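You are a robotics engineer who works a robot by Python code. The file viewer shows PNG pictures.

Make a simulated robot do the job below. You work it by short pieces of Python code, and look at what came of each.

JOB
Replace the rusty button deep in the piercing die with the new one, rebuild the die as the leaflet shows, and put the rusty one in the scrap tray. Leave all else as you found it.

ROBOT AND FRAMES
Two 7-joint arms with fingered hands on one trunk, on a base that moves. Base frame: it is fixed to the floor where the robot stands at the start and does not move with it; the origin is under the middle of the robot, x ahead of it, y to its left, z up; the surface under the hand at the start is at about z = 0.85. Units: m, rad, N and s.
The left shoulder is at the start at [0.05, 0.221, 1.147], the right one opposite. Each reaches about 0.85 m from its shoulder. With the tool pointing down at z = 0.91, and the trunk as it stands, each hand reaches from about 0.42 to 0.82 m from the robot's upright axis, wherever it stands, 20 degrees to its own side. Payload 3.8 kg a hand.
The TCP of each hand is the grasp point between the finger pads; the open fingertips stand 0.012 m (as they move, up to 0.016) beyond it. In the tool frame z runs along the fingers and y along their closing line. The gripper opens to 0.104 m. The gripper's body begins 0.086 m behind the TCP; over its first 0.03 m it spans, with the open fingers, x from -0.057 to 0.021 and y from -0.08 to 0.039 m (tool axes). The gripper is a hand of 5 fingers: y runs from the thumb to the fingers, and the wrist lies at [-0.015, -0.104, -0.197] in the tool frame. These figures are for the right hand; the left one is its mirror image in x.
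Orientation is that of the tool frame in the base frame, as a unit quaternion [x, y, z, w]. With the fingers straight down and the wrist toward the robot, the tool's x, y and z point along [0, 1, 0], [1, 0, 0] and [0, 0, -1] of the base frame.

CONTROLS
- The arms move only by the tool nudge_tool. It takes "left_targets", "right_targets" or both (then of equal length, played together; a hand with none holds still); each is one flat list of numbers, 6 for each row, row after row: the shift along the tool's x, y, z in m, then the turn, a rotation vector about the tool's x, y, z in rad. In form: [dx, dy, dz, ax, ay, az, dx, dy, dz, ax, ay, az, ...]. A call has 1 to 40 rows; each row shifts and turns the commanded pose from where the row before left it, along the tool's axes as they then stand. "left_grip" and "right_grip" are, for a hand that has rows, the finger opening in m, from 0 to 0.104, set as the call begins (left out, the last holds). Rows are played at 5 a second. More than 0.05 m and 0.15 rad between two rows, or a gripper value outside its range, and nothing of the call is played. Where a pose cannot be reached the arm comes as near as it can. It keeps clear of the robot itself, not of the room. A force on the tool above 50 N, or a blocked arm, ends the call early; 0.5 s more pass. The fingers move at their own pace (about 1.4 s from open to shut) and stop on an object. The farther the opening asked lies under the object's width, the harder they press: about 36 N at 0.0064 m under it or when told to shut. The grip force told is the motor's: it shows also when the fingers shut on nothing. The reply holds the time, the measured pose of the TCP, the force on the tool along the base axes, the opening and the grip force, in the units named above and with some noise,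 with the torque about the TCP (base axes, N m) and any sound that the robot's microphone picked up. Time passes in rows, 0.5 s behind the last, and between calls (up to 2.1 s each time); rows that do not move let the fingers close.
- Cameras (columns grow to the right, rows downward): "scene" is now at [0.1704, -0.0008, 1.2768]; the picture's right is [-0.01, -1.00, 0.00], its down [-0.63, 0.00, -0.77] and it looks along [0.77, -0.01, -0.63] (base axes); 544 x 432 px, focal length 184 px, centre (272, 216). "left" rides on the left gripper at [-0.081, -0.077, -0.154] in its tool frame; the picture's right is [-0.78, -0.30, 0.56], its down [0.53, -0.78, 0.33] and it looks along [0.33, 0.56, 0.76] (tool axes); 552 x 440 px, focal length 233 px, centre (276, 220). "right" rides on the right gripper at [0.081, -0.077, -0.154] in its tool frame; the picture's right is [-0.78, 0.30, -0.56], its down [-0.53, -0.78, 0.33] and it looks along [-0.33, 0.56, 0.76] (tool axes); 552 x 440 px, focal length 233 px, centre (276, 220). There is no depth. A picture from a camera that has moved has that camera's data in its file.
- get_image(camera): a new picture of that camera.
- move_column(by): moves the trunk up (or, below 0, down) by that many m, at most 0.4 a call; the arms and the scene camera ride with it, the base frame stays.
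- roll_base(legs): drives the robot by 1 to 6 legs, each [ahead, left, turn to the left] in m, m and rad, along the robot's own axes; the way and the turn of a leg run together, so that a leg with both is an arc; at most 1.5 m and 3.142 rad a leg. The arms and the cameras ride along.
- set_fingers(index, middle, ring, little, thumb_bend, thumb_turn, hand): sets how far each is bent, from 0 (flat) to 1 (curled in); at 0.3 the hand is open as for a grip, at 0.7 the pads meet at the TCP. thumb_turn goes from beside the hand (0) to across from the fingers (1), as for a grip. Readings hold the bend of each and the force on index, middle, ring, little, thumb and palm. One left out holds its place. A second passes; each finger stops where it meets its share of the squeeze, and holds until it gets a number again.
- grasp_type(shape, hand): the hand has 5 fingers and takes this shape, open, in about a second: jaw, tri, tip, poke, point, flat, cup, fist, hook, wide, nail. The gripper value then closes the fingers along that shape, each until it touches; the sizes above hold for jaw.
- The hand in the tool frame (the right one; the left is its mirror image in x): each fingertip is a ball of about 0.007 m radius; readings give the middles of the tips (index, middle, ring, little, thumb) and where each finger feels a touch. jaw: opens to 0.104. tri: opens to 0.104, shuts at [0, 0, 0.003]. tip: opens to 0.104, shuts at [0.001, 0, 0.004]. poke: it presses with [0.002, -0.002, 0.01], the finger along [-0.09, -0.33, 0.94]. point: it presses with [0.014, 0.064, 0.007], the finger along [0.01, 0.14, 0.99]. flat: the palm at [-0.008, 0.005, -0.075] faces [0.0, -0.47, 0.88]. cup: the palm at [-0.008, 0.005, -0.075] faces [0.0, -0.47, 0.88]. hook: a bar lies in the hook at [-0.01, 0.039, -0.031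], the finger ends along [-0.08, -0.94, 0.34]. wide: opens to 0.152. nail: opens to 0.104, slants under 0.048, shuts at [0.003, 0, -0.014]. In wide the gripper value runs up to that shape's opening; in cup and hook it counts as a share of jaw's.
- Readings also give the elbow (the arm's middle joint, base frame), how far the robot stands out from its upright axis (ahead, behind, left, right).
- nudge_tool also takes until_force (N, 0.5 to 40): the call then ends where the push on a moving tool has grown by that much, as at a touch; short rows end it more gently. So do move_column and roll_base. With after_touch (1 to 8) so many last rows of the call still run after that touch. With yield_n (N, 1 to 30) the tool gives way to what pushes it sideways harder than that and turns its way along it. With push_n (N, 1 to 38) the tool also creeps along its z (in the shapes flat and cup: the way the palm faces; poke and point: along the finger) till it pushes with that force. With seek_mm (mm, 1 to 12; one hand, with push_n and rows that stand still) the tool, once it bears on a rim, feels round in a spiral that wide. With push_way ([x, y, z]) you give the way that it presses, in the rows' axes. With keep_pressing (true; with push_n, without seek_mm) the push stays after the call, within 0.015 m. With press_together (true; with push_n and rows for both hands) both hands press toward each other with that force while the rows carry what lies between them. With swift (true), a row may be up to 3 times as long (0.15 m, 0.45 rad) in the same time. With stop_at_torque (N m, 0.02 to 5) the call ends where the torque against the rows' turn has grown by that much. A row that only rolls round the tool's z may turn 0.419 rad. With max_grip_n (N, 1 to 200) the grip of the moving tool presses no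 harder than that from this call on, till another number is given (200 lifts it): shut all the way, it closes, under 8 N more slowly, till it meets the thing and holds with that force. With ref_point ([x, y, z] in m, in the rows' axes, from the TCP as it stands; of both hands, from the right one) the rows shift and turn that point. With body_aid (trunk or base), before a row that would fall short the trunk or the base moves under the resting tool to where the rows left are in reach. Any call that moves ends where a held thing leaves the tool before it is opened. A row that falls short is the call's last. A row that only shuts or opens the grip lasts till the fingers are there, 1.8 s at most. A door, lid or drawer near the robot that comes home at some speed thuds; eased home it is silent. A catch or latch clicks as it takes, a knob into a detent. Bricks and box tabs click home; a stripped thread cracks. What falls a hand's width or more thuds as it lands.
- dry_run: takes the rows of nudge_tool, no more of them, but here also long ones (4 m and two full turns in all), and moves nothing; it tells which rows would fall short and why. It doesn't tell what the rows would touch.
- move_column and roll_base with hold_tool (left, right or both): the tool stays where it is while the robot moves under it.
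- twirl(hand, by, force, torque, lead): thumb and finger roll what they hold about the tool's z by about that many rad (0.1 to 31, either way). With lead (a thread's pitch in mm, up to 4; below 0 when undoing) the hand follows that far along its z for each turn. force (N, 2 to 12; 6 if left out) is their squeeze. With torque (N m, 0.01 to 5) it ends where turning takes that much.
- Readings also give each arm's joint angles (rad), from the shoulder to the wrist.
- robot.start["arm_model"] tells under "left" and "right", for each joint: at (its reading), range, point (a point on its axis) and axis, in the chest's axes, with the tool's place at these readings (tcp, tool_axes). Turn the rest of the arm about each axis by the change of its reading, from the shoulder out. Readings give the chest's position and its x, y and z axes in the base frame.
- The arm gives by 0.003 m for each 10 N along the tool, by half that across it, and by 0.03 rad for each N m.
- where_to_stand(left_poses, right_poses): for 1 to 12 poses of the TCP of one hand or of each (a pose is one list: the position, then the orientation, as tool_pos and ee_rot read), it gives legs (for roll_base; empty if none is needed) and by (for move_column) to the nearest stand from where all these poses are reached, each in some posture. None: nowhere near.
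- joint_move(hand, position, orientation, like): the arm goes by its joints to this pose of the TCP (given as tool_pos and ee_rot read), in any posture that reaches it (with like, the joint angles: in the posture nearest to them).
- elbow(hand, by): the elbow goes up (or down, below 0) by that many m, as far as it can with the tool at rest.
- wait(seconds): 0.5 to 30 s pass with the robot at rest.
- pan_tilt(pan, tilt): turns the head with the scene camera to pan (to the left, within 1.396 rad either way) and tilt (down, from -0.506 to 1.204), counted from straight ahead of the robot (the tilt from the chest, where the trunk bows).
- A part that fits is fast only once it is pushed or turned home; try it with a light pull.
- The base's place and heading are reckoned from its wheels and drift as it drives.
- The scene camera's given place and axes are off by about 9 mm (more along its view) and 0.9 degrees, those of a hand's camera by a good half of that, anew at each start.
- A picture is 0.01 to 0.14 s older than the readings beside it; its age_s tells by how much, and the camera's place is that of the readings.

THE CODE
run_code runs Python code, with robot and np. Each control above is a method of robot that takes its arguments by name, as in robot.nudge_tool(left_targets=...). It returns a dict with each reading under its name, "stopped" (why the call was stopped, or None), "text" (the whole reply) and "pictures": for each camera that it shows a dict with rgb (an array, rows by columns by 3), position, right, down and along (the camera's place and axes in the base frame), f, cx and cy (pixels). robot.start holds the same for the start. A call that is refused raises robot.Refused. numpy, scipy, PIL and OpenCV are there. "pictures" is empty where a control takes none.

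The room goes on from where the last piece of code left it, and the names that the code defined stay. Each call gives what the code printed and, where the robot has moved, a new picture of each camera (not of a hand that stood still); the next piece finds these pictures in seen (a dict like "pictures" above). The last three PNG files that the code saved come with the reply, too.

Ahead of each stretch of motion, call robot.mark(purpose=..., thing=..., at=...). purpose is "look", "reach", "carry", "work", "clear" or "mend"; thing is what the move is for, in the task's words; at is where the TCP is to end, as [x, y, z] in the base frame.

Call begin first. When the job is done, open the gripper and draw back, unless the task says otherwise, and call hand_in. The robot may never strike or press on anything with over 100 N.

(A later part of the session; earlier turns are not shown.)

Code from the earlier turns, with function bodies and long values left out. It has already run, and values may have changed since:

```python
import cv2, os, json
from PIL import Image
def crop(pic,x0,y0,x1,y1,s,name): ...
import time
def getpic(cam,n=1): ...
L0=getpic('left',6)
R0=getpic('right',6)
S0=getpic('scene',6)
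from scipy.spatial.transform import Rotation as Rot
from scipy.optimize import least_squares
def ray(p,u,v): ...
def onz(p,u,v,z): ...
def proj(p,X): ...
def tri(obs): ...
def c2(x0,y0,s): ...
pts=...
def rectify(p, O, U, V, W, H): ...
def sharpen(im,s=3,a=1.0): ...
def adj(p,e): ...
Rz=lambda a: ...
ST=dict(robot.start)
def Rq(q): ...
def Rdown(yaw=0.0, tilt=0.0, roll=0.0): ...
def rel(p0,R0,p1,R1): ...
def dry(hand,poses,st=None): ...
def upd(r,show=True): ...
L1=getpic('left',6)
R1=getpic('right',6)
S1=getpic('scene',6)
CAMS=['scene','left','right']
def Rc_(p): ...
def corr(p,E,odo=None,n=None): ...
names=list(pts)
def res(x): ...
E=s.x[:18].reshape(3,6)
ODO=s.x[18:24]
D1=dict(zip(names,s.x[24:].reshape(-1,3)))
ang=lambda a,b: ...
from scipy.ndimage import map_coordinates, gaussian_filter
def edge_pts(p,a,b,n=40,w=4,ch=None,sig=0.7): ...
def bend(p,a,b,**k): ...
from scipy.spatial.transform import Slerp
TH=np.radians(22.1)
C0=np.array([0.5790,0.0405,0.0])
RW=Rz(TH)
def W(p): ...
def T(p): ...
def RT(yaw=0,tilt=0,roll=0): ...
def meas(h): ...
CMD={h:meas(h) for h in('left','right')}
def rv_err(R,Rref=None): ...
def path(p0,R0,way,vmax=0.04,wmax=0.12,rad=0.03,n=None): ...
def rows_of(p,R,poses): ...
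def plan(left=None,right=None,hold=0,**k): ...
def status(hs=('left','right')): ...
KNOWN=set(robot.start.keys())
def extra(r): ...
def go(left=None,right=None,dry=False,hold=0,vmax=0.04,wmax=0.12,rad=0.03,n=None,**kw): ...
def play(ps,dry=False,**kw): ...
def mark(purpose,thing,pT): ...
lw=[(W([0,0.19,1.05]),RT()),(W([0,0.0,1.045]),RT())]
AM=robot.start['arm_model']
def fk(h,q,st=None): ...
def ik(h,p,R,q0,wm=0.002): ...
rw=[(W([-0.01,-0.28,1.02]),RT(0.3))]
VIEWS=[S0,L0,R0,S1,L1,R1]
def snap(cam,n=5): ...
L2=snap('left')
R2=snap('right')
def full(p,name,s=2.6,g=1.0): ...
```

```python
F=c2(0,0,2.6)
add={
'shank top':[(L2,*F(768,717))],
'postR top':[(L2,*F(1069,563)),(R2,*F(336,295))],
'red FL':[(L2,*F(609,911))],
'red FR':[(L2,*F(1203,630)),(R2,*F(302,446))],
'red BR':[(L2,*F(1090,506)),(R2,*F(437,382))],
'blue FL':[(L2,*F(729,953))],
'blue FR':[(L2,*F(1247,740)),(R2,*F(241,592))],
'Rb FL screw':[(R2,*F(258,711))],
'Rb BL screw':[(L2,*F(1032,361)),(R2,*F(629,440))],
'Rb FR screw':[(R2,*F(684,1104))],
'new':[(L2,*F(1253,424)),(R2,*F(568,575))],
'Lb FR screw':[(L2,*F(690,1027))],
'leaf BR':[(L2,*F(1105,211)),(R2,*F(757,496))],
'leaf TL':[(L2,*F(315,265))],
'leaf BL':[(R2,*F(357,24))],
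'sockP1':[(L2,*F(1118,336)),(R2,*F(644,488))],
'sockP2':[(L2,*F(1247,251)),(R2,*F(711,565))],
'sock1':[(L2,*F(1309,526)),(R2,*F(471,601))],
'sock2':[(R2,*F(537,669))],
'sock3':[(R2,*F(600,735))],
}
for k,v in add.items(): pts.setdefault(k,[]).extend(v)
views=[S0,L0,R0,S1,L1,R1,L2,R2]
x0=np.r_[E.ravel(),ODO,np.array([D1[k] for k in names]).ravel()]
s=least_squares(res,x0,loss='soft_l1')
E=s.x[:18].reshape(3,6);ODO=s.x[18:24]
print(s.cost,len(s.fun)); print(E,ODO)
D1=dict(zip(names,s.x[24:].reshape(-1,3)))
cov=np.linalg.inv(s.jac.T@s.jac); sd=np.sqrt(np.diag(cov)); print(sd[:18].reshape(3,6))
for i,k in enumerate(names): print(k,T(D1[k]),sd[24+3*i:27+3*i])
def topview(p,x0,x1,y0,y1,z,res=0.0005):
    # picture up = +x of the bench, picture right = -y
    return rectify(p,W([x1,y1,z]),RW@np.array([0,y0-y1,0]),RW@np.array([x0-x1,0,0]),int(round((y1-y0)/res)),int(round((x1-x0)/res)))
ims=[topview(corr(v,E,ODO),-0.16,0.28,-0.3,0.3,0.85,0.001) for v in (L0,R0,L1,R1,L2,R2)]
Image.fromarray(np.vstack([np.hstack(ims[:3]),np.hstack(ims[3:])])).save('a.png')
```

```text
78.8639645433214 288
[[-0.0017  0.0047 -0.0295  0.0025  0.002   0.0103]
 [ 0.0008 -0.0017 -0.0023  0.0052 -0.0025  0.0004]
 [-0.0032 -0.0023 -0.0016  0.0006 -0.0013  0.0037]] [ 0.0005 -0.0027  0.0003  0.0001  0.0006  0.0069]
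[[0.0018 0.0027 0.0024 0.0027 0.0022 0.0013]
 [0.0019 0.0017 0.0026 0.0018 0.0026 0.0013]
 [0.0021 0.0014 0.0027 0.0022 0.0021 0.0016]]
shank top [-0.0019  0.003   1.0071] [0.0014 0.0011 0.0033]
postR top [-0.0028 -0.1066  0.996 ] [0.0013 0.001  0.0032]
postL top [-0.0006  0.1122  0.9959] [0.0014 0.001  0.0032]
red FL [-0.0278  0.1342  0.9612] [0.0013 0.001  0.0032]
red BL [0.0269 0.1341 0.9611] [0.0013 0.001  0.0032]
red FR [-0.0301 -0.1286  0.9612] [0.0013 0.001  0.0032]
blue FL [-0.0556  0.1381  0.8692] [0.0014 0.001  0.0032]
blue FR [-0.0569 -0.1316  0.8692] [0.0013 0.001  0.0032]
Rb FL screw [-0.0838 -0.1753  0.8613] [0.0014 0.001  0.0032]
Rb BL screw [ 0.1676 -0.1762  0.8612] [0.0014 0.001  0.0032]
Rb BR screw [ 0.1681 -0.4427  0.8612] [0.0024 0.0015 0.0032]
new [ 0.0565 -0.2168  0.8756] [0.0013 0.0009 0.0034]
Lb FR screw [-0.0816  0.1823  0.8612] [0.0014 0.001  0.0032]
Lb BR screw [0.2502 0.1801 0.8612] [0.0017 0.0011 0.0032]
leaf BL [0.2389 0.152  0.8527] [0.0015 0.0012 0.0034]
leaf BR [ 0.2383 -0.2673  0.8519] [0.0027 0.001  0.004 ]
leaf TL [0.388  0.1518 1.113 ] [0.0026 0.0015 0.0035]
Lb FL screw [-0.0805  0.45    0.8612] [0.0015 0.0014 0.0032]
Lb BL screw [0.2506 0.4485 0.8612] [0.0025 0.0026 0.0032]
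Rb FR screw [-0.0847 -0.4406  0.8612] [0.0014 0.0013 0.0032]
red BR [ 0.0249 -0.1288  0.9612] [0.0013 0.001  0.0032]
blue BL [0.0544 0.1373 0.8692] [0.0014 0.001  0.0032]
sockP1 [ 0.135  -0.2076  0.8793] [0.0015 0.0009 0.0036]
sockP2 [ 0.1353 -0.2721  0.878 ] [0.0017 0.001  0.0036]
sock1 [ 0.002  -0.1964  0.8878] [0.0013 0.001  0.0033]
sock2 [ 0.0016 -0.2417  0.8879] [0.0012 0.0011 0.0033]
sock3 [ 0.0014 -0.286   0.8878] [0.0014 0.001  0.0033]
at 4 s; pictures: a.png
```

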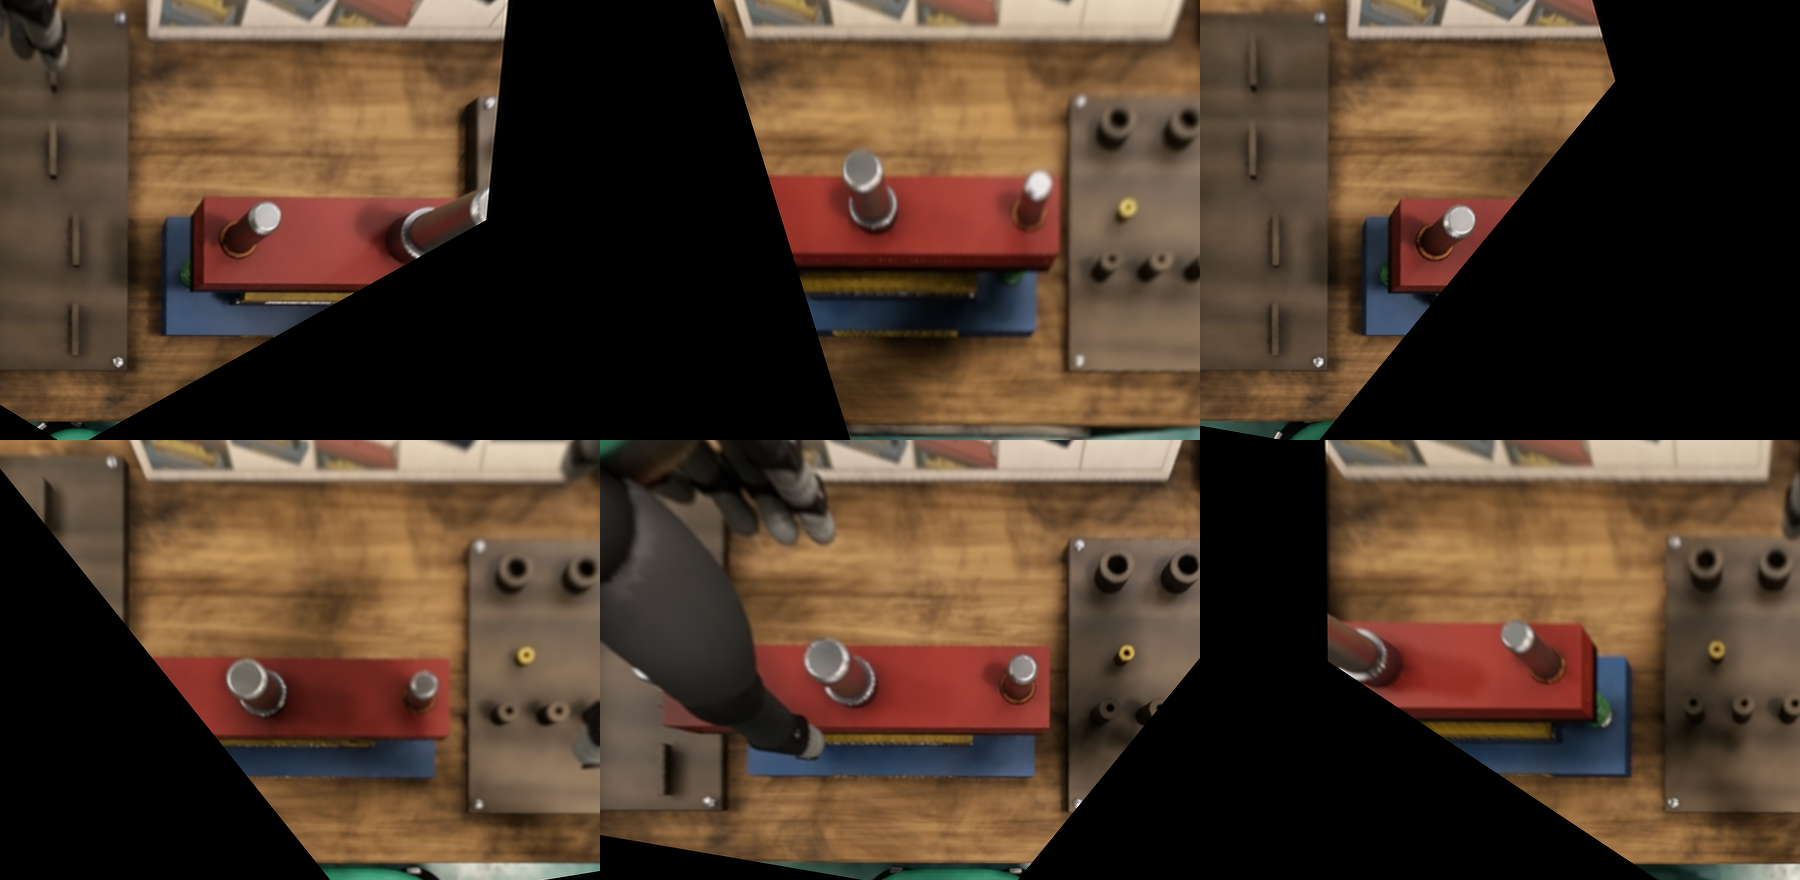

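```python
CAL=dict(E=E.copy(),odo=ODO.copy(),fs=np.zeros(3),zt=0.85,leaf=None,N={})
def cv(p,cal=None):
    cal=cal or CAL
    q=corr(p,cal['E'],cal['odo'],cal['N'].get(id(p))); q['f']=p['f']*(1+cal['fs'][CAMS.index(p['cam'])]); return q
def gray(p):
    if 'g' not in p: p['g']=np.log(p['f32'].mean(2)+15).astype(np.float32)
    return p['g']
def planeimg(p,O,U,V,nu,nv):
    a,b=np.meshgrid(np.arange(nu),np.arange(nv)); X=O+a[...,None]*U+b[...,None]*V
    q=cv(p); uv=proj(q,X.reshape(-1,3)).reshape(nv,nu,2).astype(np.float32)-0.5
    z=(X-q['position'])@q['along']; H,Wd=p['rgb'].shape[:2]
    ok=(uv[...,0]>2)&(uv[...,0]<Wd-3)&(uv[...,1]>2)&(uv[...,1]<H-3)&(z>0.05)
    g=cv2.remap(gray(p),uv[...,0],uv[...,1],cv2.INTER_CUBIC,borderMode=cv2.BORDER_REPLICATE)
    col=cv2.remap(p['f32'],uv[...,0],uv[...,1],cv2.INTER_LINEAR)
    return g,ok,col
def matches(vs,kind,pairs=None):
    if kind=='table':
        O=W([-0.14,-0.45,CAL['zt']]);U=RW[:,1]*0.001;V=RW[:,0]*0.001;nu,nv=900,400
    else:
        a,b,c_=[D1[k] for k in('leaf TL','leaf BL','leaf BR')]; u=(c_-b)/np.linalg.norm(c_-b); v=(b-a); v-=u*(u@v); v/=np.linalg.norm(v)
        if CAL['leaf'] is not None:
            n=CAL['leaf']; a=a+n*(1-n@a)/(n@n); u=u-n*(n@u)/(n@n); v=v-n*(n@v)/(n@n)
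        O=a;U=u*0.001;V=v*0.001;nu,nv=420,300
    I=[]
    for p in vs:
        g,ok,col=planeimg(p,O,U,V,nu,nv)
        if kind=='table':
            r_,g_,b_=[cv2.GaussianBlur(col[...,k],(0,0),1.5)+1 for k in range(3)]
            ok&=(r_/b_>1.6)&(g_/r_>0.55)&(g_/r_<0.85)&(g_/b_>1.3)&(r_>45)
            yy,xx=np.meshgrid(-0.45+0.001*np.arange(nu),-0.14+0.001*np.arange(nv))
            ok&=~((xx>-0.10)&(np.abs(yy)>0.16))&(xx<0.23)
        I.append((cv2.GaussianBlur(g,(0,0),1.3)-cv2.GaussianBlur(g,(0,0),6),cv2.erode(ok.astype(np.uint8),np.ones((7,7)))>0))
    out=[];h=16;m=5
    for i in range(len(vs)):
        for j in range(i):
            if pairs and not pairs(vs[i],vs[j]): continue
            for y in range(h+m,nv-h-m,16):
                for x in range(h+m,nu-h-m,20):
                    if not(I[i][1][y-h:y+h+1,x-h:x+h+1].all() and I[j][1][y-h:y+h+1,x-h:x+h+1].all()): continue
                    A=I[i][0][y-h:y+h+1,x-h:x+h+1];B=I[j][0][y-h-m:y+h+m+1,x-h-m:x+h+m+1]
                    if A.std()<0.008: continue
                    cc=cv2.matchTemplate(B,A,cv2.TM_CCOEFF_NORMED); k=np.unravel_index(cc.argmax(),cc.shape)
                    if cc[k]<0.88 or min(k)==0 or max(k)==2*m: continue
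                    w=cc[k[0]-1:k[0]+2,k[1]-1:k[1]+2].astype(float)
                    gr=np.array([w[1,2]-w[1,0],w[2,1]-w[0,1]])/2; xy=(w[2,2]+w[0,0]-w[0,2]-w[2,0])/4
                    Hs=-np.array([[w[1,2]+w[1,0]-2*w[1,1],xy],[xy,w[2,1]+w[0,1]-2*w[1,1]]])
                    if np.linalg.eigvalsh(Hs)[0]<0.004: continue
                    d=np.linalg.solve(Hs,gr)+[k[1]-m,k[0]-m]
                    Lc=np.linalg.cholesky(Hs/(1.01-min(cc[k],1))*6).T
                    M=Lc@np.array([U,V])*1e6
                    out.append((vs[i],vs[j],proj(cv(vs[i]),O+x*U+y*V)[0],proj(cv(vs[j]),O+(x+d[0])*U+(y+d[1])*V)[0],M,kind))
    return out
def rays(q,uv):
    return q['along']+np.outer((uv[:,0]-q['cx'])/q['f'],q['right'])+np.outer((uv[:,1]-q['cy'])/q['f'],q['down'])
def calibrate(vs,MM,sp=0.0003,sr=0.0008,extra_res=None,verbose=True):
    G={}
    for a,b,ua,ub,M,kind in MM: G.setdefault((id(a),id(b),kind),[]).append((ua,ub,M))
    G={k:[np.array(z) for z in zip(*v)] for k,v in G.items()}
    if CAL['leaf'] is None: CAL['leaf']=np.linalg.solve(np.array([D1[k] for k in('leaf TL','leaf BL','leaf BR')]),np.ones(3))
    def unpack(x): return dict(E=x[:18].reshape(3,6),odo=x[18:24],fs=x[24:27],zt=x[27],leaf=x[28:31],N={id(p):x[31+6*i:37+6*i] for i,p in enumerate(vs)})
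    ids={id(p) for p in vs}
    def f(x,parts=False):
        cal=unpack(x); Q={id(p):cv(p,cal) for p in vs}; r=[]
        for (a,b,kind),(ua,ub,M) in G.items():
            n=np.array([0,0,1/cal['zt']]) if kind=='table' else cal['leaf']; X=[]
            for q,uv in((Q[a],ua),(Q[b],ub)):
                d=rays(q,uv); X.append(q['position']+d*((1-n@q['position'])/(d@n))[:,None])
            r.append((np.einsum('nij,nj->ni',M,X[0]-X[1])*min(1,np.sqrt(25/len(M)))).ravel())
        r1=np.concatenate(r); r=[]; D={}
        for k,o in pts.items():
            o=[(Q[id(p)],u,v) for p,u,v in o if id(p) in ids]
            if len(o)<2: continue
            D[k]=tri(o)[0]
            for q,u,v in o: r+=list((proj(q,D[k])[0]-[u,v])/0.7)
        for grp in ([k for k in D if 'screw' in k],['red FL','red BL','red FR','red BR'],['blue FL','blue FR']):
            z=np.array([D[k][2] for k in grp if k in D]); r+=list((z-z.mean())/0.001)
        r2=np.array(r); r=[]
        r+=list(cal['E'][0]/[.006,.006,.03,.01,.01,.01])
        for i in(1,2): r+=list(cal['E'][i]/[.0028,.0028,.005,.0055,.0055,.0055])
        r+=list(cal['fs']/[0.01,0.003,0.003])+list(cal['odo']/[.005,.005,.0003,.001,.001,.01])+[(cal['zt']-0.85)/0.003]
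        r+=list((x[31:].reshape(-1,6)/([sp]*3+[sr]*3)).ravel())
        if extra_res: r+=list(extra_res(Q,cal))
        if parts: return r1,r2,np.array(r),D
        sl=lambda z:z/(1+(z/2)**2)**0.35
        return np.r_[sl(r1),sl(r2),r]
    x0=np.r_[CAL['E'].ravel(),CAL['odo'],CAL['fs'],CAL['zt'],CAL['leaf'],np.concatenate([CAL['N'].get(id(p),np.zeros(6)) for p in vs])]
    s=least_squares(f,x0,x_scale=0.001,max_nfev=12)
    cal=unpack(s.x); N=dict(CAL['N']); N.update(cal['N']); CAL.update(cal); CAL['N']=N
    r1,r2,r3,D=f(s.x,True); sd=np.sqrt(np.diag(np.linalg.inv(s.jac.T@s.jac)))
    if verbose:
        print('n',len(MM),'rms',r1.std(),r2.std(),'prior',(r3**2).sum(),len(r3)); print(CAL['E'],'\nsd',sd[:18].reshape(3,6),'\nfs',CAL['fs'],'zt',CAL['zt'],sd[27])
        print(s.x[31:].reshape(-1,6))
    return D
t=time.time()
for it in range(2):
    MM=matches(views,'table')+matches(views,'leaf')
    print(sum(m[5]=='table' for m in MM),len(MM))
    D1.update(calibrate(views,MM)); print(time.time()-t)
for k in names: print(k,T(D1[k]))
```

```text
1450 4788
n 4788 rms 0.30814519406191365 0.6635963578583346 prior 36.284363742029505 76
[[-0.0025  0.0039 -0.0305  0.002   0.0039  0.0088]
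 [ 0.0017 -0.0015 -0.0047  0.0049 -0.0041 -0.0006]
 [-0.0025 -0.0032 -0.0034 -0.0012 -0.0013  0.0016]] 
sd [[0.0013 0.0016 0.002  0.0007 0.0012 0.001 ]
 [0.0014 0.0013 0.0019 0.001  0.0008 0.0011]
 [0.0014 0.0012 0.0019 0.001  0.0008 0.0011]] 
fs [ 0.0013 -0.0003 -0.0008] zt 0.8492465711433983 0.0019352847461269061
[[-0.0005  0.0001  0.      0.0004 -0.0003 -0.0001]
 [ 0.0004 -0.0001 -0.0001 -0.0009  0.0004  0.001 ]
 [ 0.0001 -0.0001  0.0001  0.0003  0.0006 -0.    ]
 [ 0.0005  0.     -0.     -0.0004  0.0001  0.0001]
 [-0.0003 -0.0004 -0.0005  0.0003  0.0004 -0.0009]
 [-0.0001  0.0001  0.0001  0.0001 -0.0006  0.0001]
 [-0.      0.0004  0.0005  0.0008 -0.0005 -0.    ]
 [-0.0001 -0.     -0.0001 -0.0001  0.     -0.0001]]
23.619036197662354
1468 4783
n 4783 rms 0.3182892812626372 0.6622165595394626 prior 37.86535850134083 76
[[-0.0026  0.0038 -0.0301  0.0021  0.0042  0.0088]
 [ 0.0017 -0.0016 -0.0045  0.0052 -0.004  -0.0005]
 [-0.0026 -0.0032 -0.0033 -0.0012 -0.001   0.0018]] 
sd [[0.0013 0.0016 0.002  0.0007 0.0012 0.001 ]
 [0.0014 0.0013 0.0018 0.001  0.0008 0.0011]
 [0.0014 0.0012 0.0019 0.0009 0.0008 0.0011]] 
fs [ 0.001  -0.0003 -0.0008] zt 0.8492847912671114 0.0019344466418025202
[[-0.0005  0.0002  0.      0.0004 -0.0003 -0.0001]
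 [ 0.0004 -0.0001 -0.0001 -0.0009  0.0004  0.0009]
 [ 0.0001 -0.0001  0.      0.0003  0.0005  0.    ]
 [ 0.0005  0.     -0.     -0.0004  0.0001  0.0001]
 [-0.0003 -0.0004 -0.0005  0.0003  0.0002 -0.001 ]
 [-0.0001  0.0001  0.0001  0.0001 -0.0006  0.    ]
 [-0.      0.0004  0.0006  0.0007 -0.0004 -0.    ]
 [-0.0001 -0.     -0.0001 -0.0002  0.     -0.0001]]
37.212671756744385
shank top [-0.0027  0.0028  1.0082]
postR top [-0.0036 -0.1067  0.9976]
postL top [-0.0027  0.1115  0.9972]
red FL [-0.03    0.1327  0.9629]
red BL [0.0258 0.1323 0.9606]
red FR [-0.0305 -0.1284  0.963 ]
blue FL [-0.0571  0.1367  0.8717]
blue FR [-0.0579 -0.1319  0.8723]
Rb FL screw [-0.0846 -0.1754  0.8637]
Rb BL screw [ 0.1662 -0.1765  0.8631]
Rb BR screw [ 0.1703 -0.4461  0.8598]
new [ 0.0558 -0.2169  0.8772]
Lb FR screw [-0.083   0.1811  0.8638]
Lb BR screw [0.2444 0.1788 0.8656]
leaf BL [0.2369 0.1508 0.8533]
leaf BR [ 0.2368 -0.2679  0.8542]
leaf TL [0.3888 0.1516 1.1135]
Lb FL screw [-0.0823  0.447   0.8641]
Lb BL screw [0.2475 0.4452 0.8628]
Rb FR screw [-0.0853 -0.4401  0.8642]
red BR [ 0.0237 -0.1289  0.9641]
blue BL [0.0387 0.143  0.9028]
sockP1 [ 0.1346 -0.2075  0.8805]
sockP2 [ 0.1344 -0.2716  0.8803]
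sock1 [ 0.0009 -0.1967  0.8893]
sock2 [ 0.0003 -0.2415  0.891 ]
sock3 [ 0.0004 -0.2859  0.89  ]
at 4 s; pictures: none, as the robot has not moved
```

```python
C0=W([-0.0030,0.0022,0]); TH=np.radians(21.91); RW=Rz(TH)
def WW(P): return C0+np.asarray(P,float)@RW.T
def seg(a,b,n=20,t0=0.05,t1=0.95):
    a=np.array(a,float);b=np.array(b,float); t=np.linspace(t0,t1,n)[:,None]
    return a+(b-a)*t,np.tile((b-a)/np.linalg.norm(b-a),(n,1))
def circ(cx,cy,z,r,a0=0,a1=360,n=24):
    a=np.radians(np.linspace(a0,a1,n,endpoint=(a1-a0)<360))
    return np.c_[cx+r*np.cos(a),cy+r*np.sin(a),np.full(n,z)],np.c_[-np.sin(a),np.cos(a),0*a]
def sil(q,cx,cy,r,z0,z1,side,n=8):
    o=T(q['position']); d=np.array([cx-o[0],cy-o[1]]); L=np.linalg.norm(d); a=np.arctan2(d[1],d[0])+side*(np.pi/2+np.arcsin(r/L))
    return seg([cx+r*np.cos(a),cy+r*np.sin(a),z0],[cx+r*np.cos(a),cy+r*np.sin(a),z1],n)
def boxl(cx,cy,hx,hy,z0,z1,yaw=0):
    c=[np.array([cx,cy,0])+Rz(yaw)@[sx*hx,sy*hy,0] for sx,sy in((-1,1),(-1,-1),(1,-1),(1,1))]; L=[]
    for z in(z0,z1): L.append(np.array([c[i%4]+[0,0,z] for i in range(5)]))
    for k in c: L.append(np.array([k+[0,0,z0],k+[0,0,z1]]))
    return L
def cyll(cx,cy,r,z0,z1): return [circ(cx,cy,z,r,0,359.9,48)[0] for z in(z0,z1)]
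def show(p,box,s,name=None,lines=(),dots=(),g=1.0,q=None,gain=1.0):
    x0,y0,x1,y1=box; q=q or cv(p)
    im=np.clip(255*gain*(p['f32'][y0:y1,x0:x1]/255)**g,0,255).astype(np.uint8)
    im=np.ascontiguousarray(cv2.resize(im,None,fx=s,fy=s,interpolation=cv2.INTER_CUBIC))
    f=lambda uv:np.round(((uv-[x0,y0])*s-0.5)*16).astype(np.int32)
    for L in lines: cv2.polylines(im,[f(proj(q,WW(L)))],False,(0,255,255),1,cv2.LINE_AA,4)
    for d in dots: cv2.circle(im,tuple(int(z) for z in f(np.array(d))),24,(255,0,255),-1,cv2.LINE_AA,4)
    if name: Image.fromarray(im).save(name)
    return im
def around(p,PT,half):
    u,v=proj(cv(p),W(PT))[0]; H,Wd=p['rgb'].shape[:2]
    x0=int(np.clip(u-half,0,Wd-2*half)); y0=int(np.clip(v-half,0,H-2*half)); return (x0,y0,x0+2*half,y0+2*half)
def find_edges(p,P,Tn,w=2.0,q=None,thr=3):
    q=q or cv(p); uv=proj(q,WW(P)); t=proj(q,WW(P+Tn*1e-4))-uv; t/=np.linalg.norm(t,axis=1)[:,None]; nn=np.c_[-t[:,1],t[:,0]]
    if 'sp' not in p:
        from scipy.ndimage import spline_filter
        p['sp']=[spline_filter(gaussian_filter((p['f32'][...,k]/255)**1.5*255,0.5)) for k in range(3)]
    ts=np.arange(-w,w+.01,0.05)
    Q=uv[:,None,None]+ts[None,:,None,None]*nn[:,None,None]+np.array([-.7,0,.7])[None,None,:,None]*t[:,None,None]
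    pr=np.stack([map_coordinates(i,[Q[...,1]-.5,Q[...,0]-.5],order=3,mode='nearest',prefilter=False).mean(2) for i in p['sp']],-1)
    gr=np.linalg.norm(np.gradient(pr,0.05,axis=1),axis=2); k=gr.argmax(1); H,Wd=p['rgb'].shape[:2]
    ok=(k>0)&(k<len(ts)-1)&(gr.max(1)>thr)&(uv[:,0]>2)&(uv[:,0]<Wd-2)&(uv[:,1]>2)&(uv[:,1]<H-2)
    return uv+ts[k][:,None]*nn,nn,ok
def efit(model,x0,ps,sig=None,ws=(3,2,1.5),verbose=True,thr=3):
    """model(x,p,q)-> list of (P,Tn) in bench frame; x0 dict; sig dict of prior sd"""
    keys=list(x0); x=np.array([x0[k] for k in keys],float); xi=x.copy(); sg=np.array([(sig or {}).get(k,0.01) for k in keys]); Q=[cv(p) for p in ps]
    def cat(x,p,q):
        L=model(dict(zip(keys,x)),p,q); return np.vstack([l[0] for l in L]),np.vstack([l[1] for l in L])
    for w in ws:
        O=[find_edges(p,*cat(x,p,q),w=w,q=q,thr=thr) for p,q in zip(ps,Q)]
        def f(x):
            r=np.concatenate([(((proj(q,WW(cat(x,p,q)[0]))-o[0])*o[1]).sum(1))[o[2]] for p,q,o in zip(ps,Q,O)])/0.3
            return np.r_[r/(1+(r/1.5)**2)**0.45,(x-xi)/sg]
        s=least_squares(f,x,x_scale=0.001); x=s.x
    sd=np.sqrt(np.diag(np.linalg.inv(s.jac.T@s.jac)))
    if verbose: print('edges',[(int(o[2].sum()),len(o[2])) for o in O],'med px',round(np.median(np.abs(s.fun))*0.3,2),{k:(round(v,5),round(d,5)) for k,v,d in zip(keys,x.tolist(),sd.tolist())})
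    return dict(zip(keys,x)),[o[0][o[2]] for o in O]
def corners(x,z): return [np.array([x['cx'],x['cy'],z])+Rz(x['yaw'])@[sx*x['hx'],sy*x['hy'],0] for sx,sy in((-1,1),(-1,-1),(1,-1),(1,1))]
def m_red(x,p,q):
    FL,FR,BR,BL=corners(x,x['z']); fl,fr,br,bl=corners(x,x['z0'])
    if p is L2: return [seg(FL,FR,25,.5,.98),seg(FR,BR,10),seg(BR,BL,12,.02,.4)]
    if p is L1 or p is L0: return [seg(FL,FR,15,.01,.15 if p is L1 else .35),seg(FL,BL,10),seg(BL,BR,10,.15,.25 if p is L1 else .35),seg(fl,bl,10),seg(fl,fr,10,.01,.08)]
    if p is R1 or p is R0: return [seg(FR,BR,10),seg(BR,BL,12,.15,.4),seg(FL,FR,25,.5,.98)]
    if p is R2: return [seg(FR,BR,10),seg(BR,BL,12,.12,.4),seg(FL,FR,25,.6,.98),seg(fr,br,10)]
RED,dots=efit(m_red,dict(cx=0,cy=0,yaw=0,hx=0.0275,hy=0.1305,z=0.963,z0=0.947),[L2,L1,R2,L0,R0,R1])
Ls=boxl(RED['cx'],RED['cy'],RED['hx'],RED['hy'],RED['z0'],RED['z'],RED['yaw'])
show(L1,(410,110,552,300),7,'a.png',Ls,dots[1],g=0.7)
show(R2,(0,0,200,240),6,'b.png',Ls,dots[2],g=0.7)
show(L2,(220,170,500,380),5,'c.png',Ls,dots[0],g=0.7)
```

```text
edges [(47, 47), (49, 55), (54, 57), (54, 55), (47, 47), (47, 47)] med px 0.09 {'cx': (-0.00025, 5e-05), 'cy': (0.0002, 3e-05), 'yaw': (-0.00092, 0.00024), 'hx': (0.02771, 3e-05), 'hy': (0.13127, 4e-05), 'z': (0.96457, 0.00013), 'z0': (0.94522, 0.00019)}
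at 4 s; pictures: a.png, b.png, c.png
```

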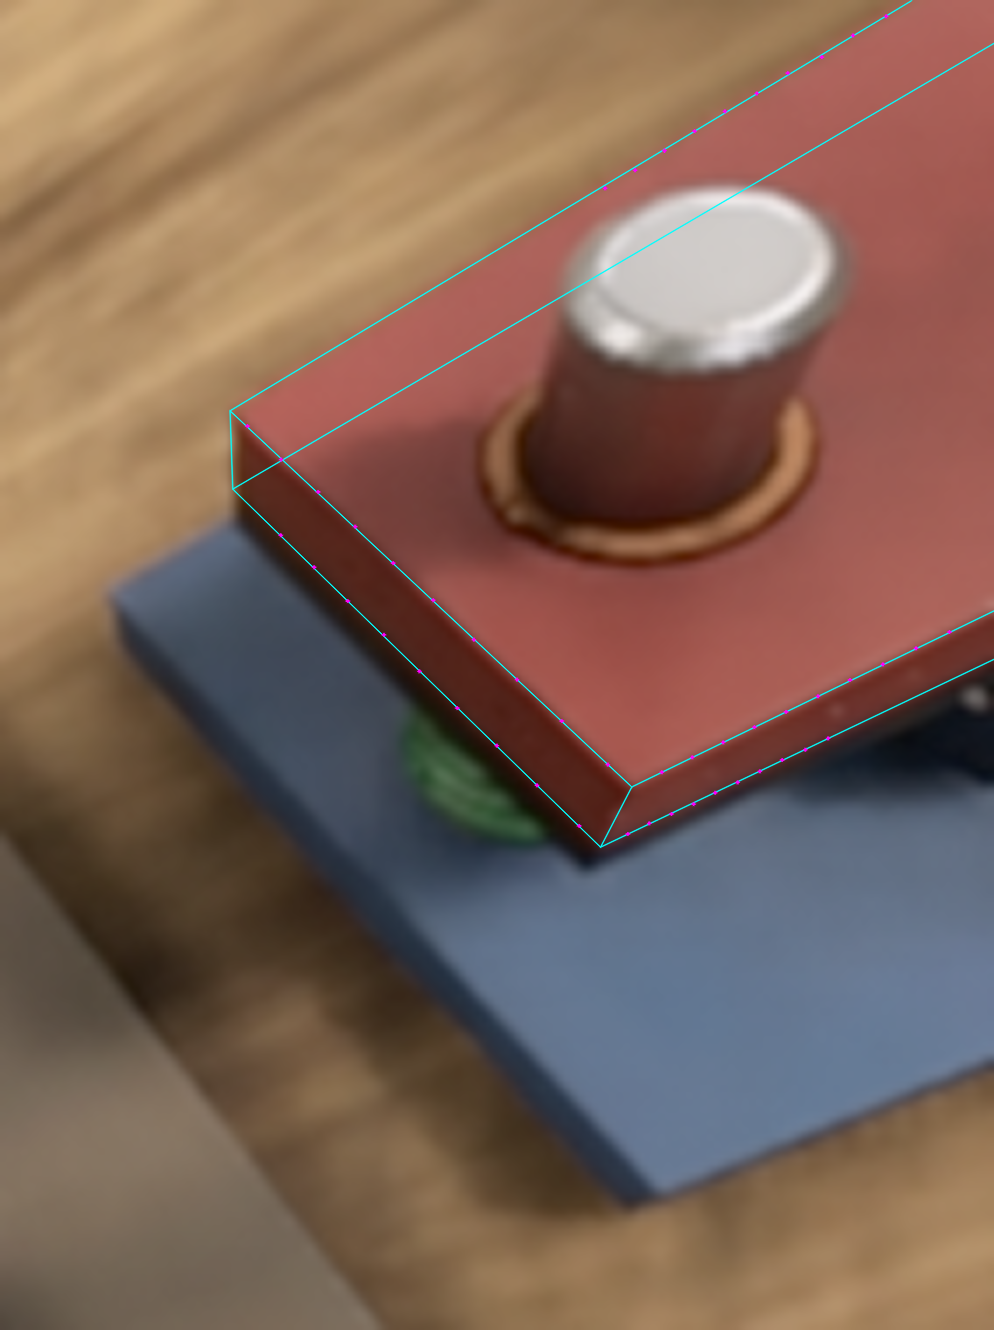

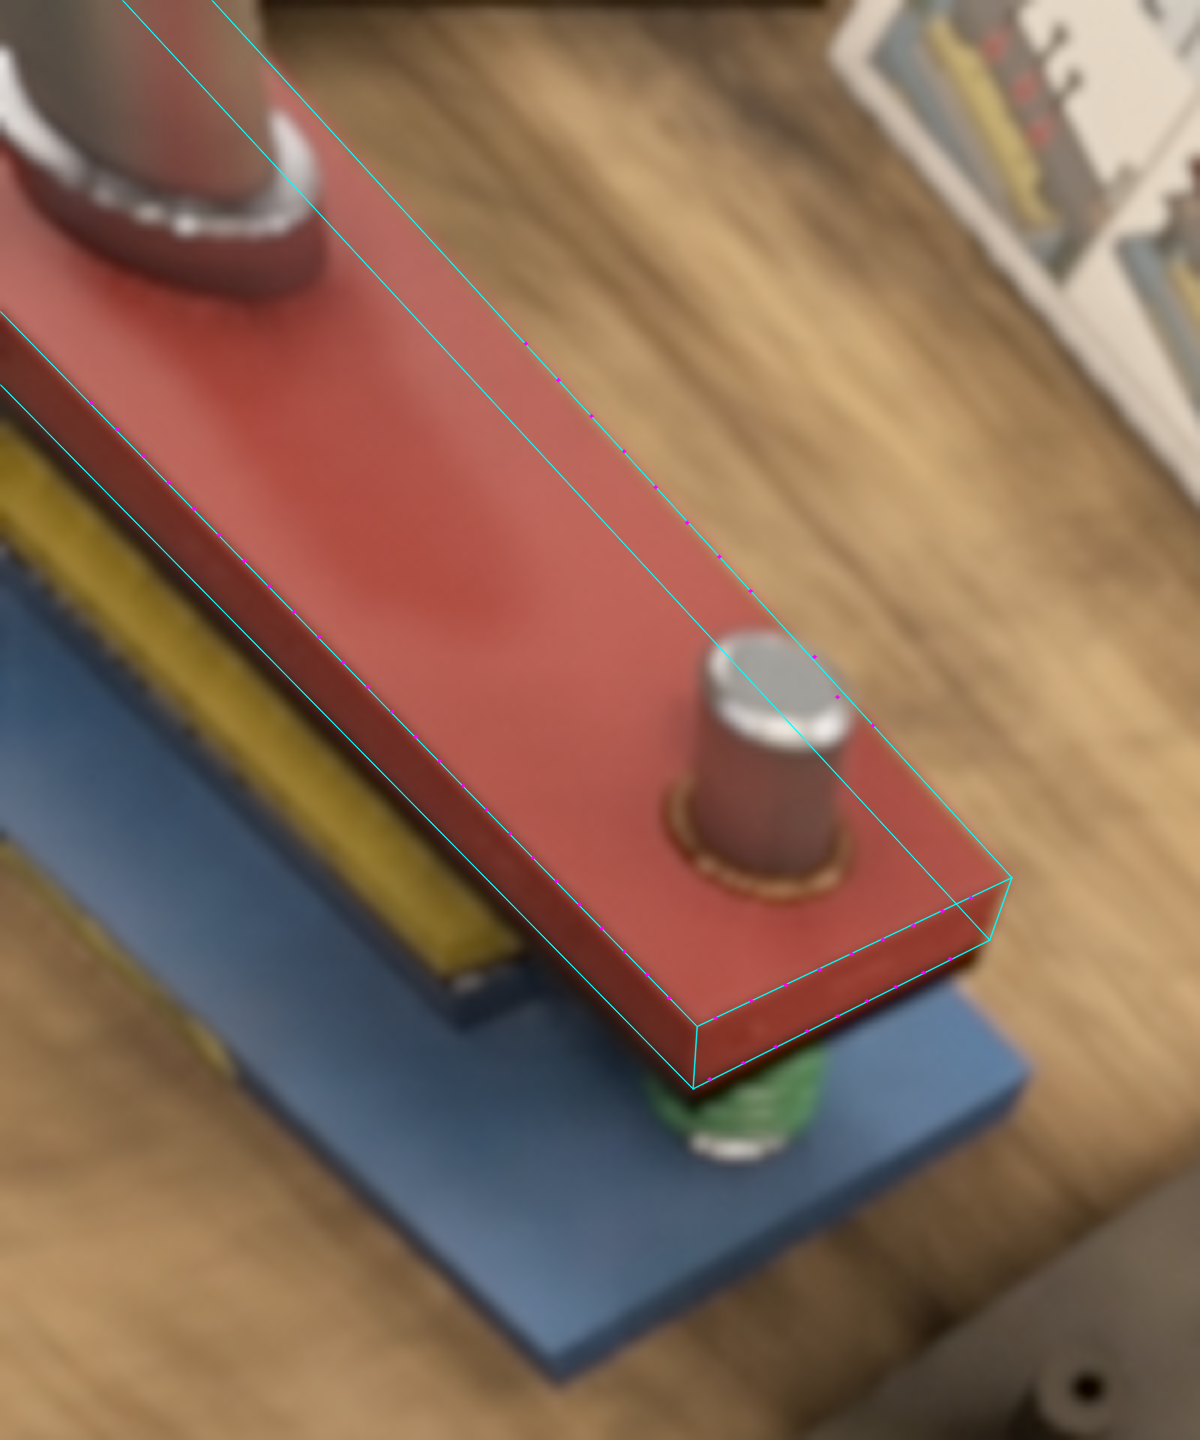

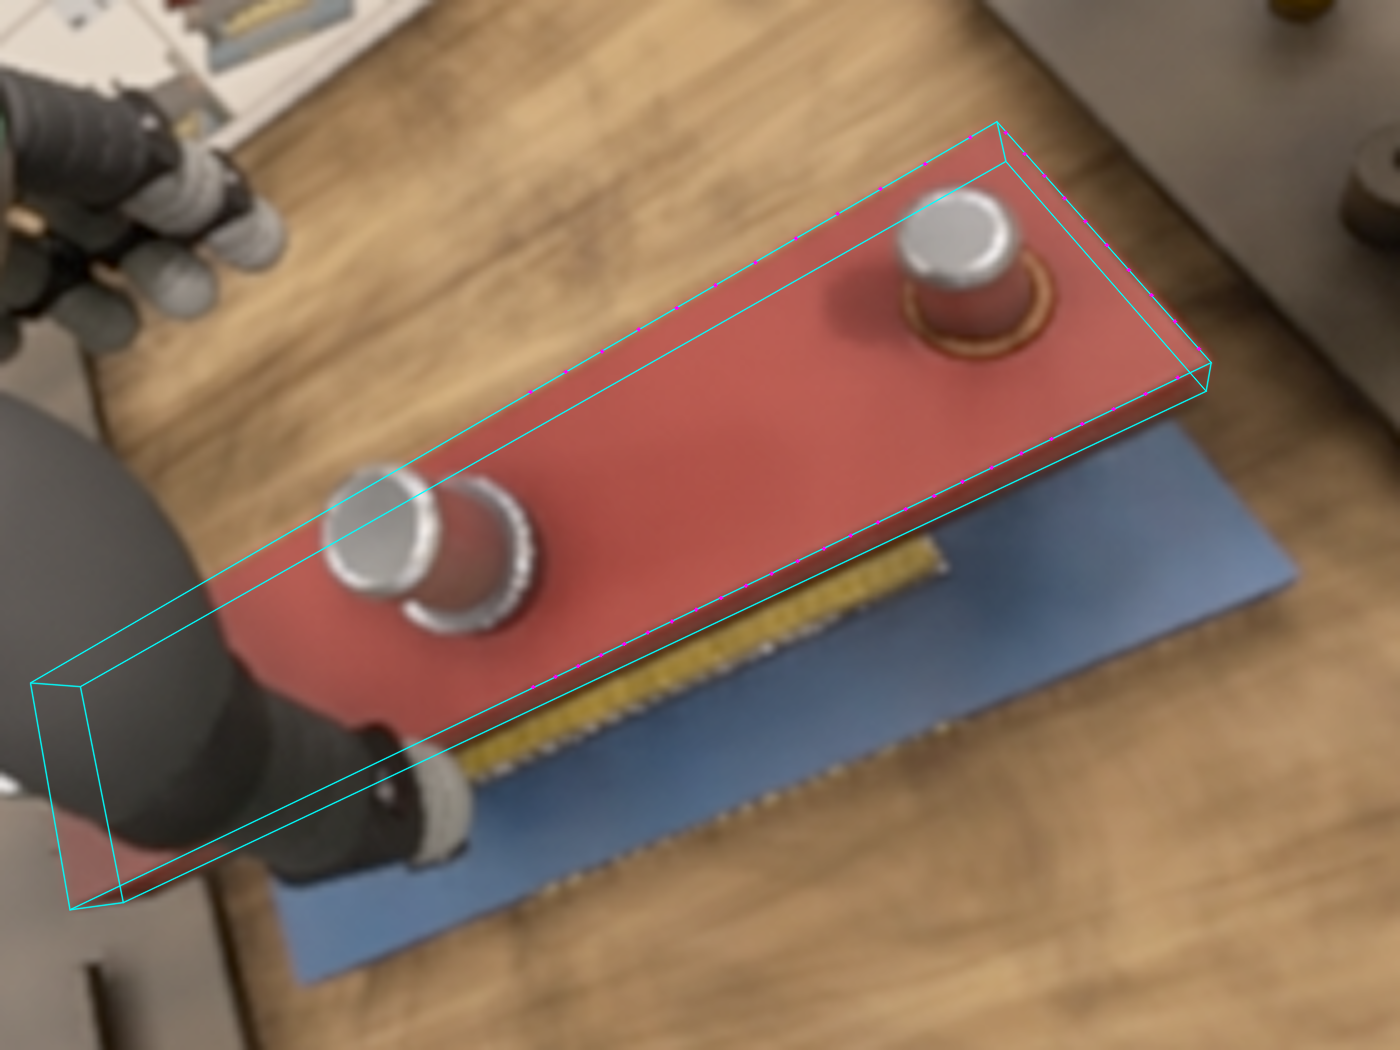

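```python
def sync(*hs):
    for h in hs: CMD[h]=meas(h)
sync('left')
mark('reach','top shoe',[0,0,0.958])
r=go(left=[(W([-0.0002,0,0.958]),RT())],vmax=0.025,left_grip=0.072)
L3=snap('left')
full(L3,'a.png')
print(ST['left_fingertips'])
```

```text
t 5.8 stopped: None {"left joints allow a turn about the tool's z of": [3.665, -2.094]}
left T [-0.0007 -0.0011  0.9589] rot [-0.0033 -0.0022  0.0018] | meas-cmd [-0.0005 -0.0011  0.0009] [-0.0033 -0.0022  0.0018]
   F [ 0.4831  0.1291 -0.3   ] M [ 0.0093 -0.0037  0.01  ] w 0.0727 gf 0.0 jaw ff [0.0, 0.0, 0.1, 0.1, 0.1, 0.0] q [1.356, 0.445, -1.185, 1.936, 0.696, -1.717, 1.241] elb [-0.1891  0.3175  1.0598]
[[-0.0062, 0.0434, 0.0047], [0.0117, 0.0431, 0.0045], [0.0267, 0.0438, -0.0005], [0.0432, 0.0453, -0.0141], [0.0, -0.0428, 0.0026]]
at 6 s; pictures: scene, left, a.png
```

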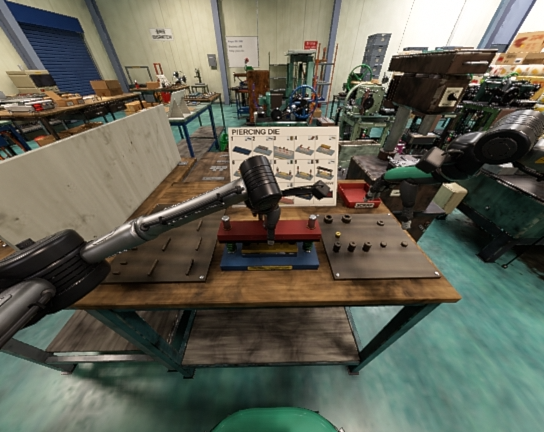

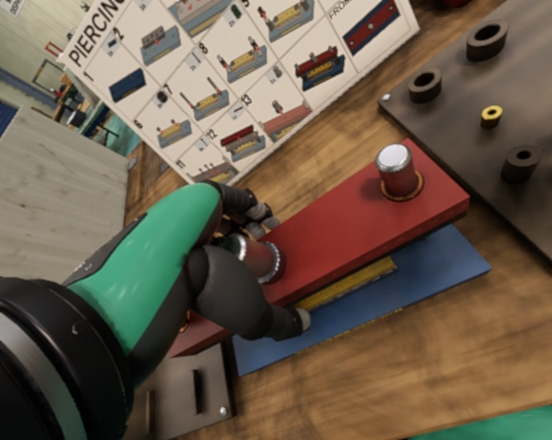

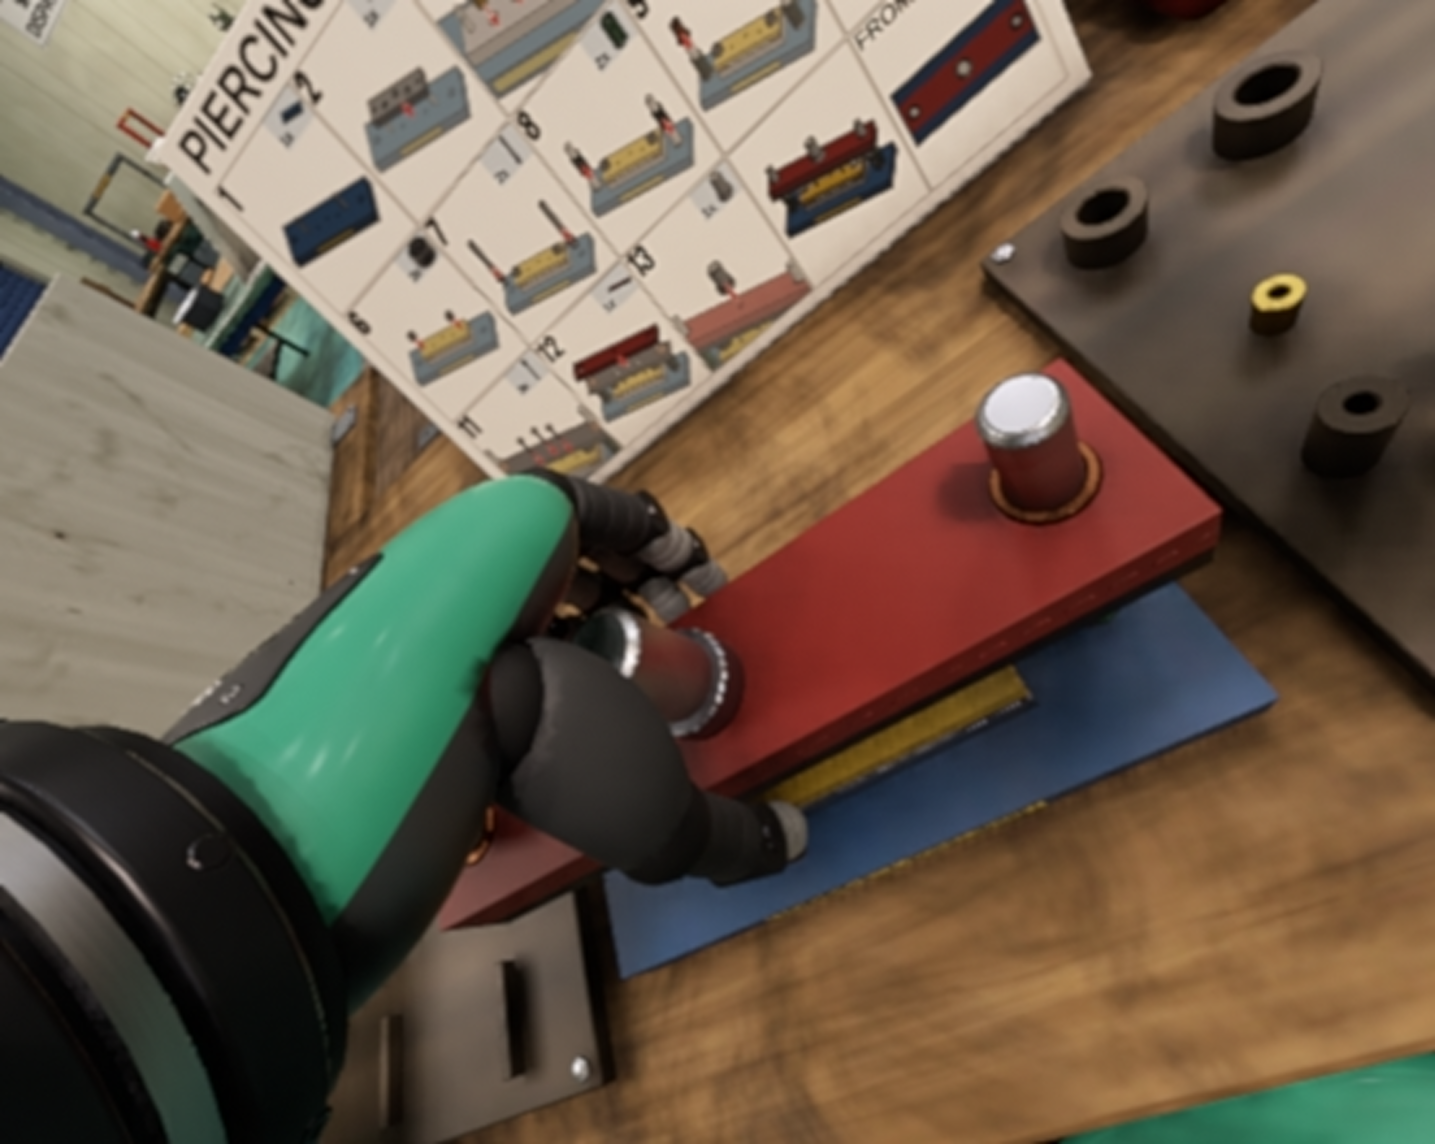

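```python
def still(h,n=1,**kw):
    return play({h:[CMD[h]]*n},**kw)
r=still('left',3,left_grip=0.044)
print(r['text'])
L4=snap('left'); show(L4,(160,120,500,400),4,'a.png',Ls,g=0.7)
```

```text
t 7.5 stopped: None {'left_mean force': [1.46, 0.73, 0.13], 'left_touch': [[-0.0063, 0.0285, 0.0049], [0.0103, 0.0281, 0.0044], [0.0268, 0.028, -0.0002], [0.0414, 0.0279, -0.0078], [-0.0002, -0.0272, 0.0025]], 'right_mean force': [-0.04, 0.02, -0.07], "left joints allow a turn about the tool's z of": [3.665, -2.094]}
left T [ 0.0002 -0.0015  0.9584] rot [-0.0011  0.0017  0.0018] | meas-cmd [ 0.0004 -0.0015  0.0004] [-0.0011  0.0017  0.0018]
   F [ 3.1554 -0.7302  0.3   ] M [ 0.0295 -0.0873 -0.06  ] w 0.0462 gf 7.7 jaw ff [7.1, 4.8, 1.3, 0.7, 10.3, 0.0] q [1.356, 0.445, -1.185, 1.934, 0.696, -1.716, 1.237] elb [-0.1912  0.318   1.061 ]
time_s: 7.5
left_tool_pos: [0.5761, 0.0401, 0.9584]
left_ee_rot: [0.559, 0.829, -0.001, 0.0]
left_force: [3.2, 0.5, 0.3]
left_mean force: [1.46, 0.73, 0.13]
left_wrist_torque: [0.06, -0.07, -0.06]
left_width: 0.0462
left_gripper_force: 7.7
left_shape: jaw
left_bend: [0.5, 0.5, 0.5, 0.54, 0.55, 1.0]
left_finger forces: [7.1, 4.8, 1.3, 0.7, 10.3, 0.0]
left_fingertips: [[-0.0061, 0.0319, 0.0041], [0.0104, 0.0331, 0.0032], [0.0273, 0.0327, 0.0003], [0.0418, 0.0311, -0.012], [0.0005, -0.0327, 0.0026]]
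left_touch: [[-0.0063, 0.0285, 0.0049], [0.0103, 0.0281, 0.0044], [0.0268, 0.028, -0.0002], [0.0414, 0.0279, -0.0078], [-0.0002, -0.0272, 0.0025]]
left_joint angles: [1.356, 0.445, -1.185, 1.934, 0.696, -1.716, 1.237]
left_elbow: [0.2793, 0.2651, 1.061]
right_tool_pos: [0.675, -0.2203, 1.0206]
right_ee_rot: [0.427, 0.904, 0.0, 0.0]
right_force: [0.5, 0.1, -0.2]
right_mean force: [-0.04, 0.02, -0.07]
right_wrist_torque: [0.01, 0.01, -0.01]
right_width: 0.1033
right_gripper_force: 0.2
right_shape: jaw
right_bend: [0.3, 0.3, 0.3, 0.3, 0.3, 0.97]
right_finger forces: [0.0, 0.0, 0.1, 0.1, 0.0, 0.0]
right_fingertips: [[0.0065, 0.0582, 0.0032], [-0.0113, 0.0586, 0.0044], [-0.0281, 0.0589, 0.0002], [-0.0431, 0.0568, -0.0187], [0.0002, -0.059, 0.0017]]
right_joint angles: [1.353, 1.349, -0.96, 2.056, -1.759, 1.234, -2.751]
right_elbow: [0.4275, -0.5652, 1.1284]
left joints allow a turn about the tool's z of: [3.665, -2.094]
trunk travel left (down, up): [-0.225, 0.231]
robot x, y, heading: [0.1108, -0.1494, 0.385]
stands out: [0.576, 0.361, 0.386, 0.572]
chest position: [0.1208, -0.1447, 1.1519]
chest axes: [[0.919, 0.3677, -0.1423], [-0.3714, 0.9285, 0.0002], [0.1322, 0.0527, 0.9898]]
head pan, tilt: [-0.007, 0.543]
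at 7 s; pictures: scene, left, a.png
```

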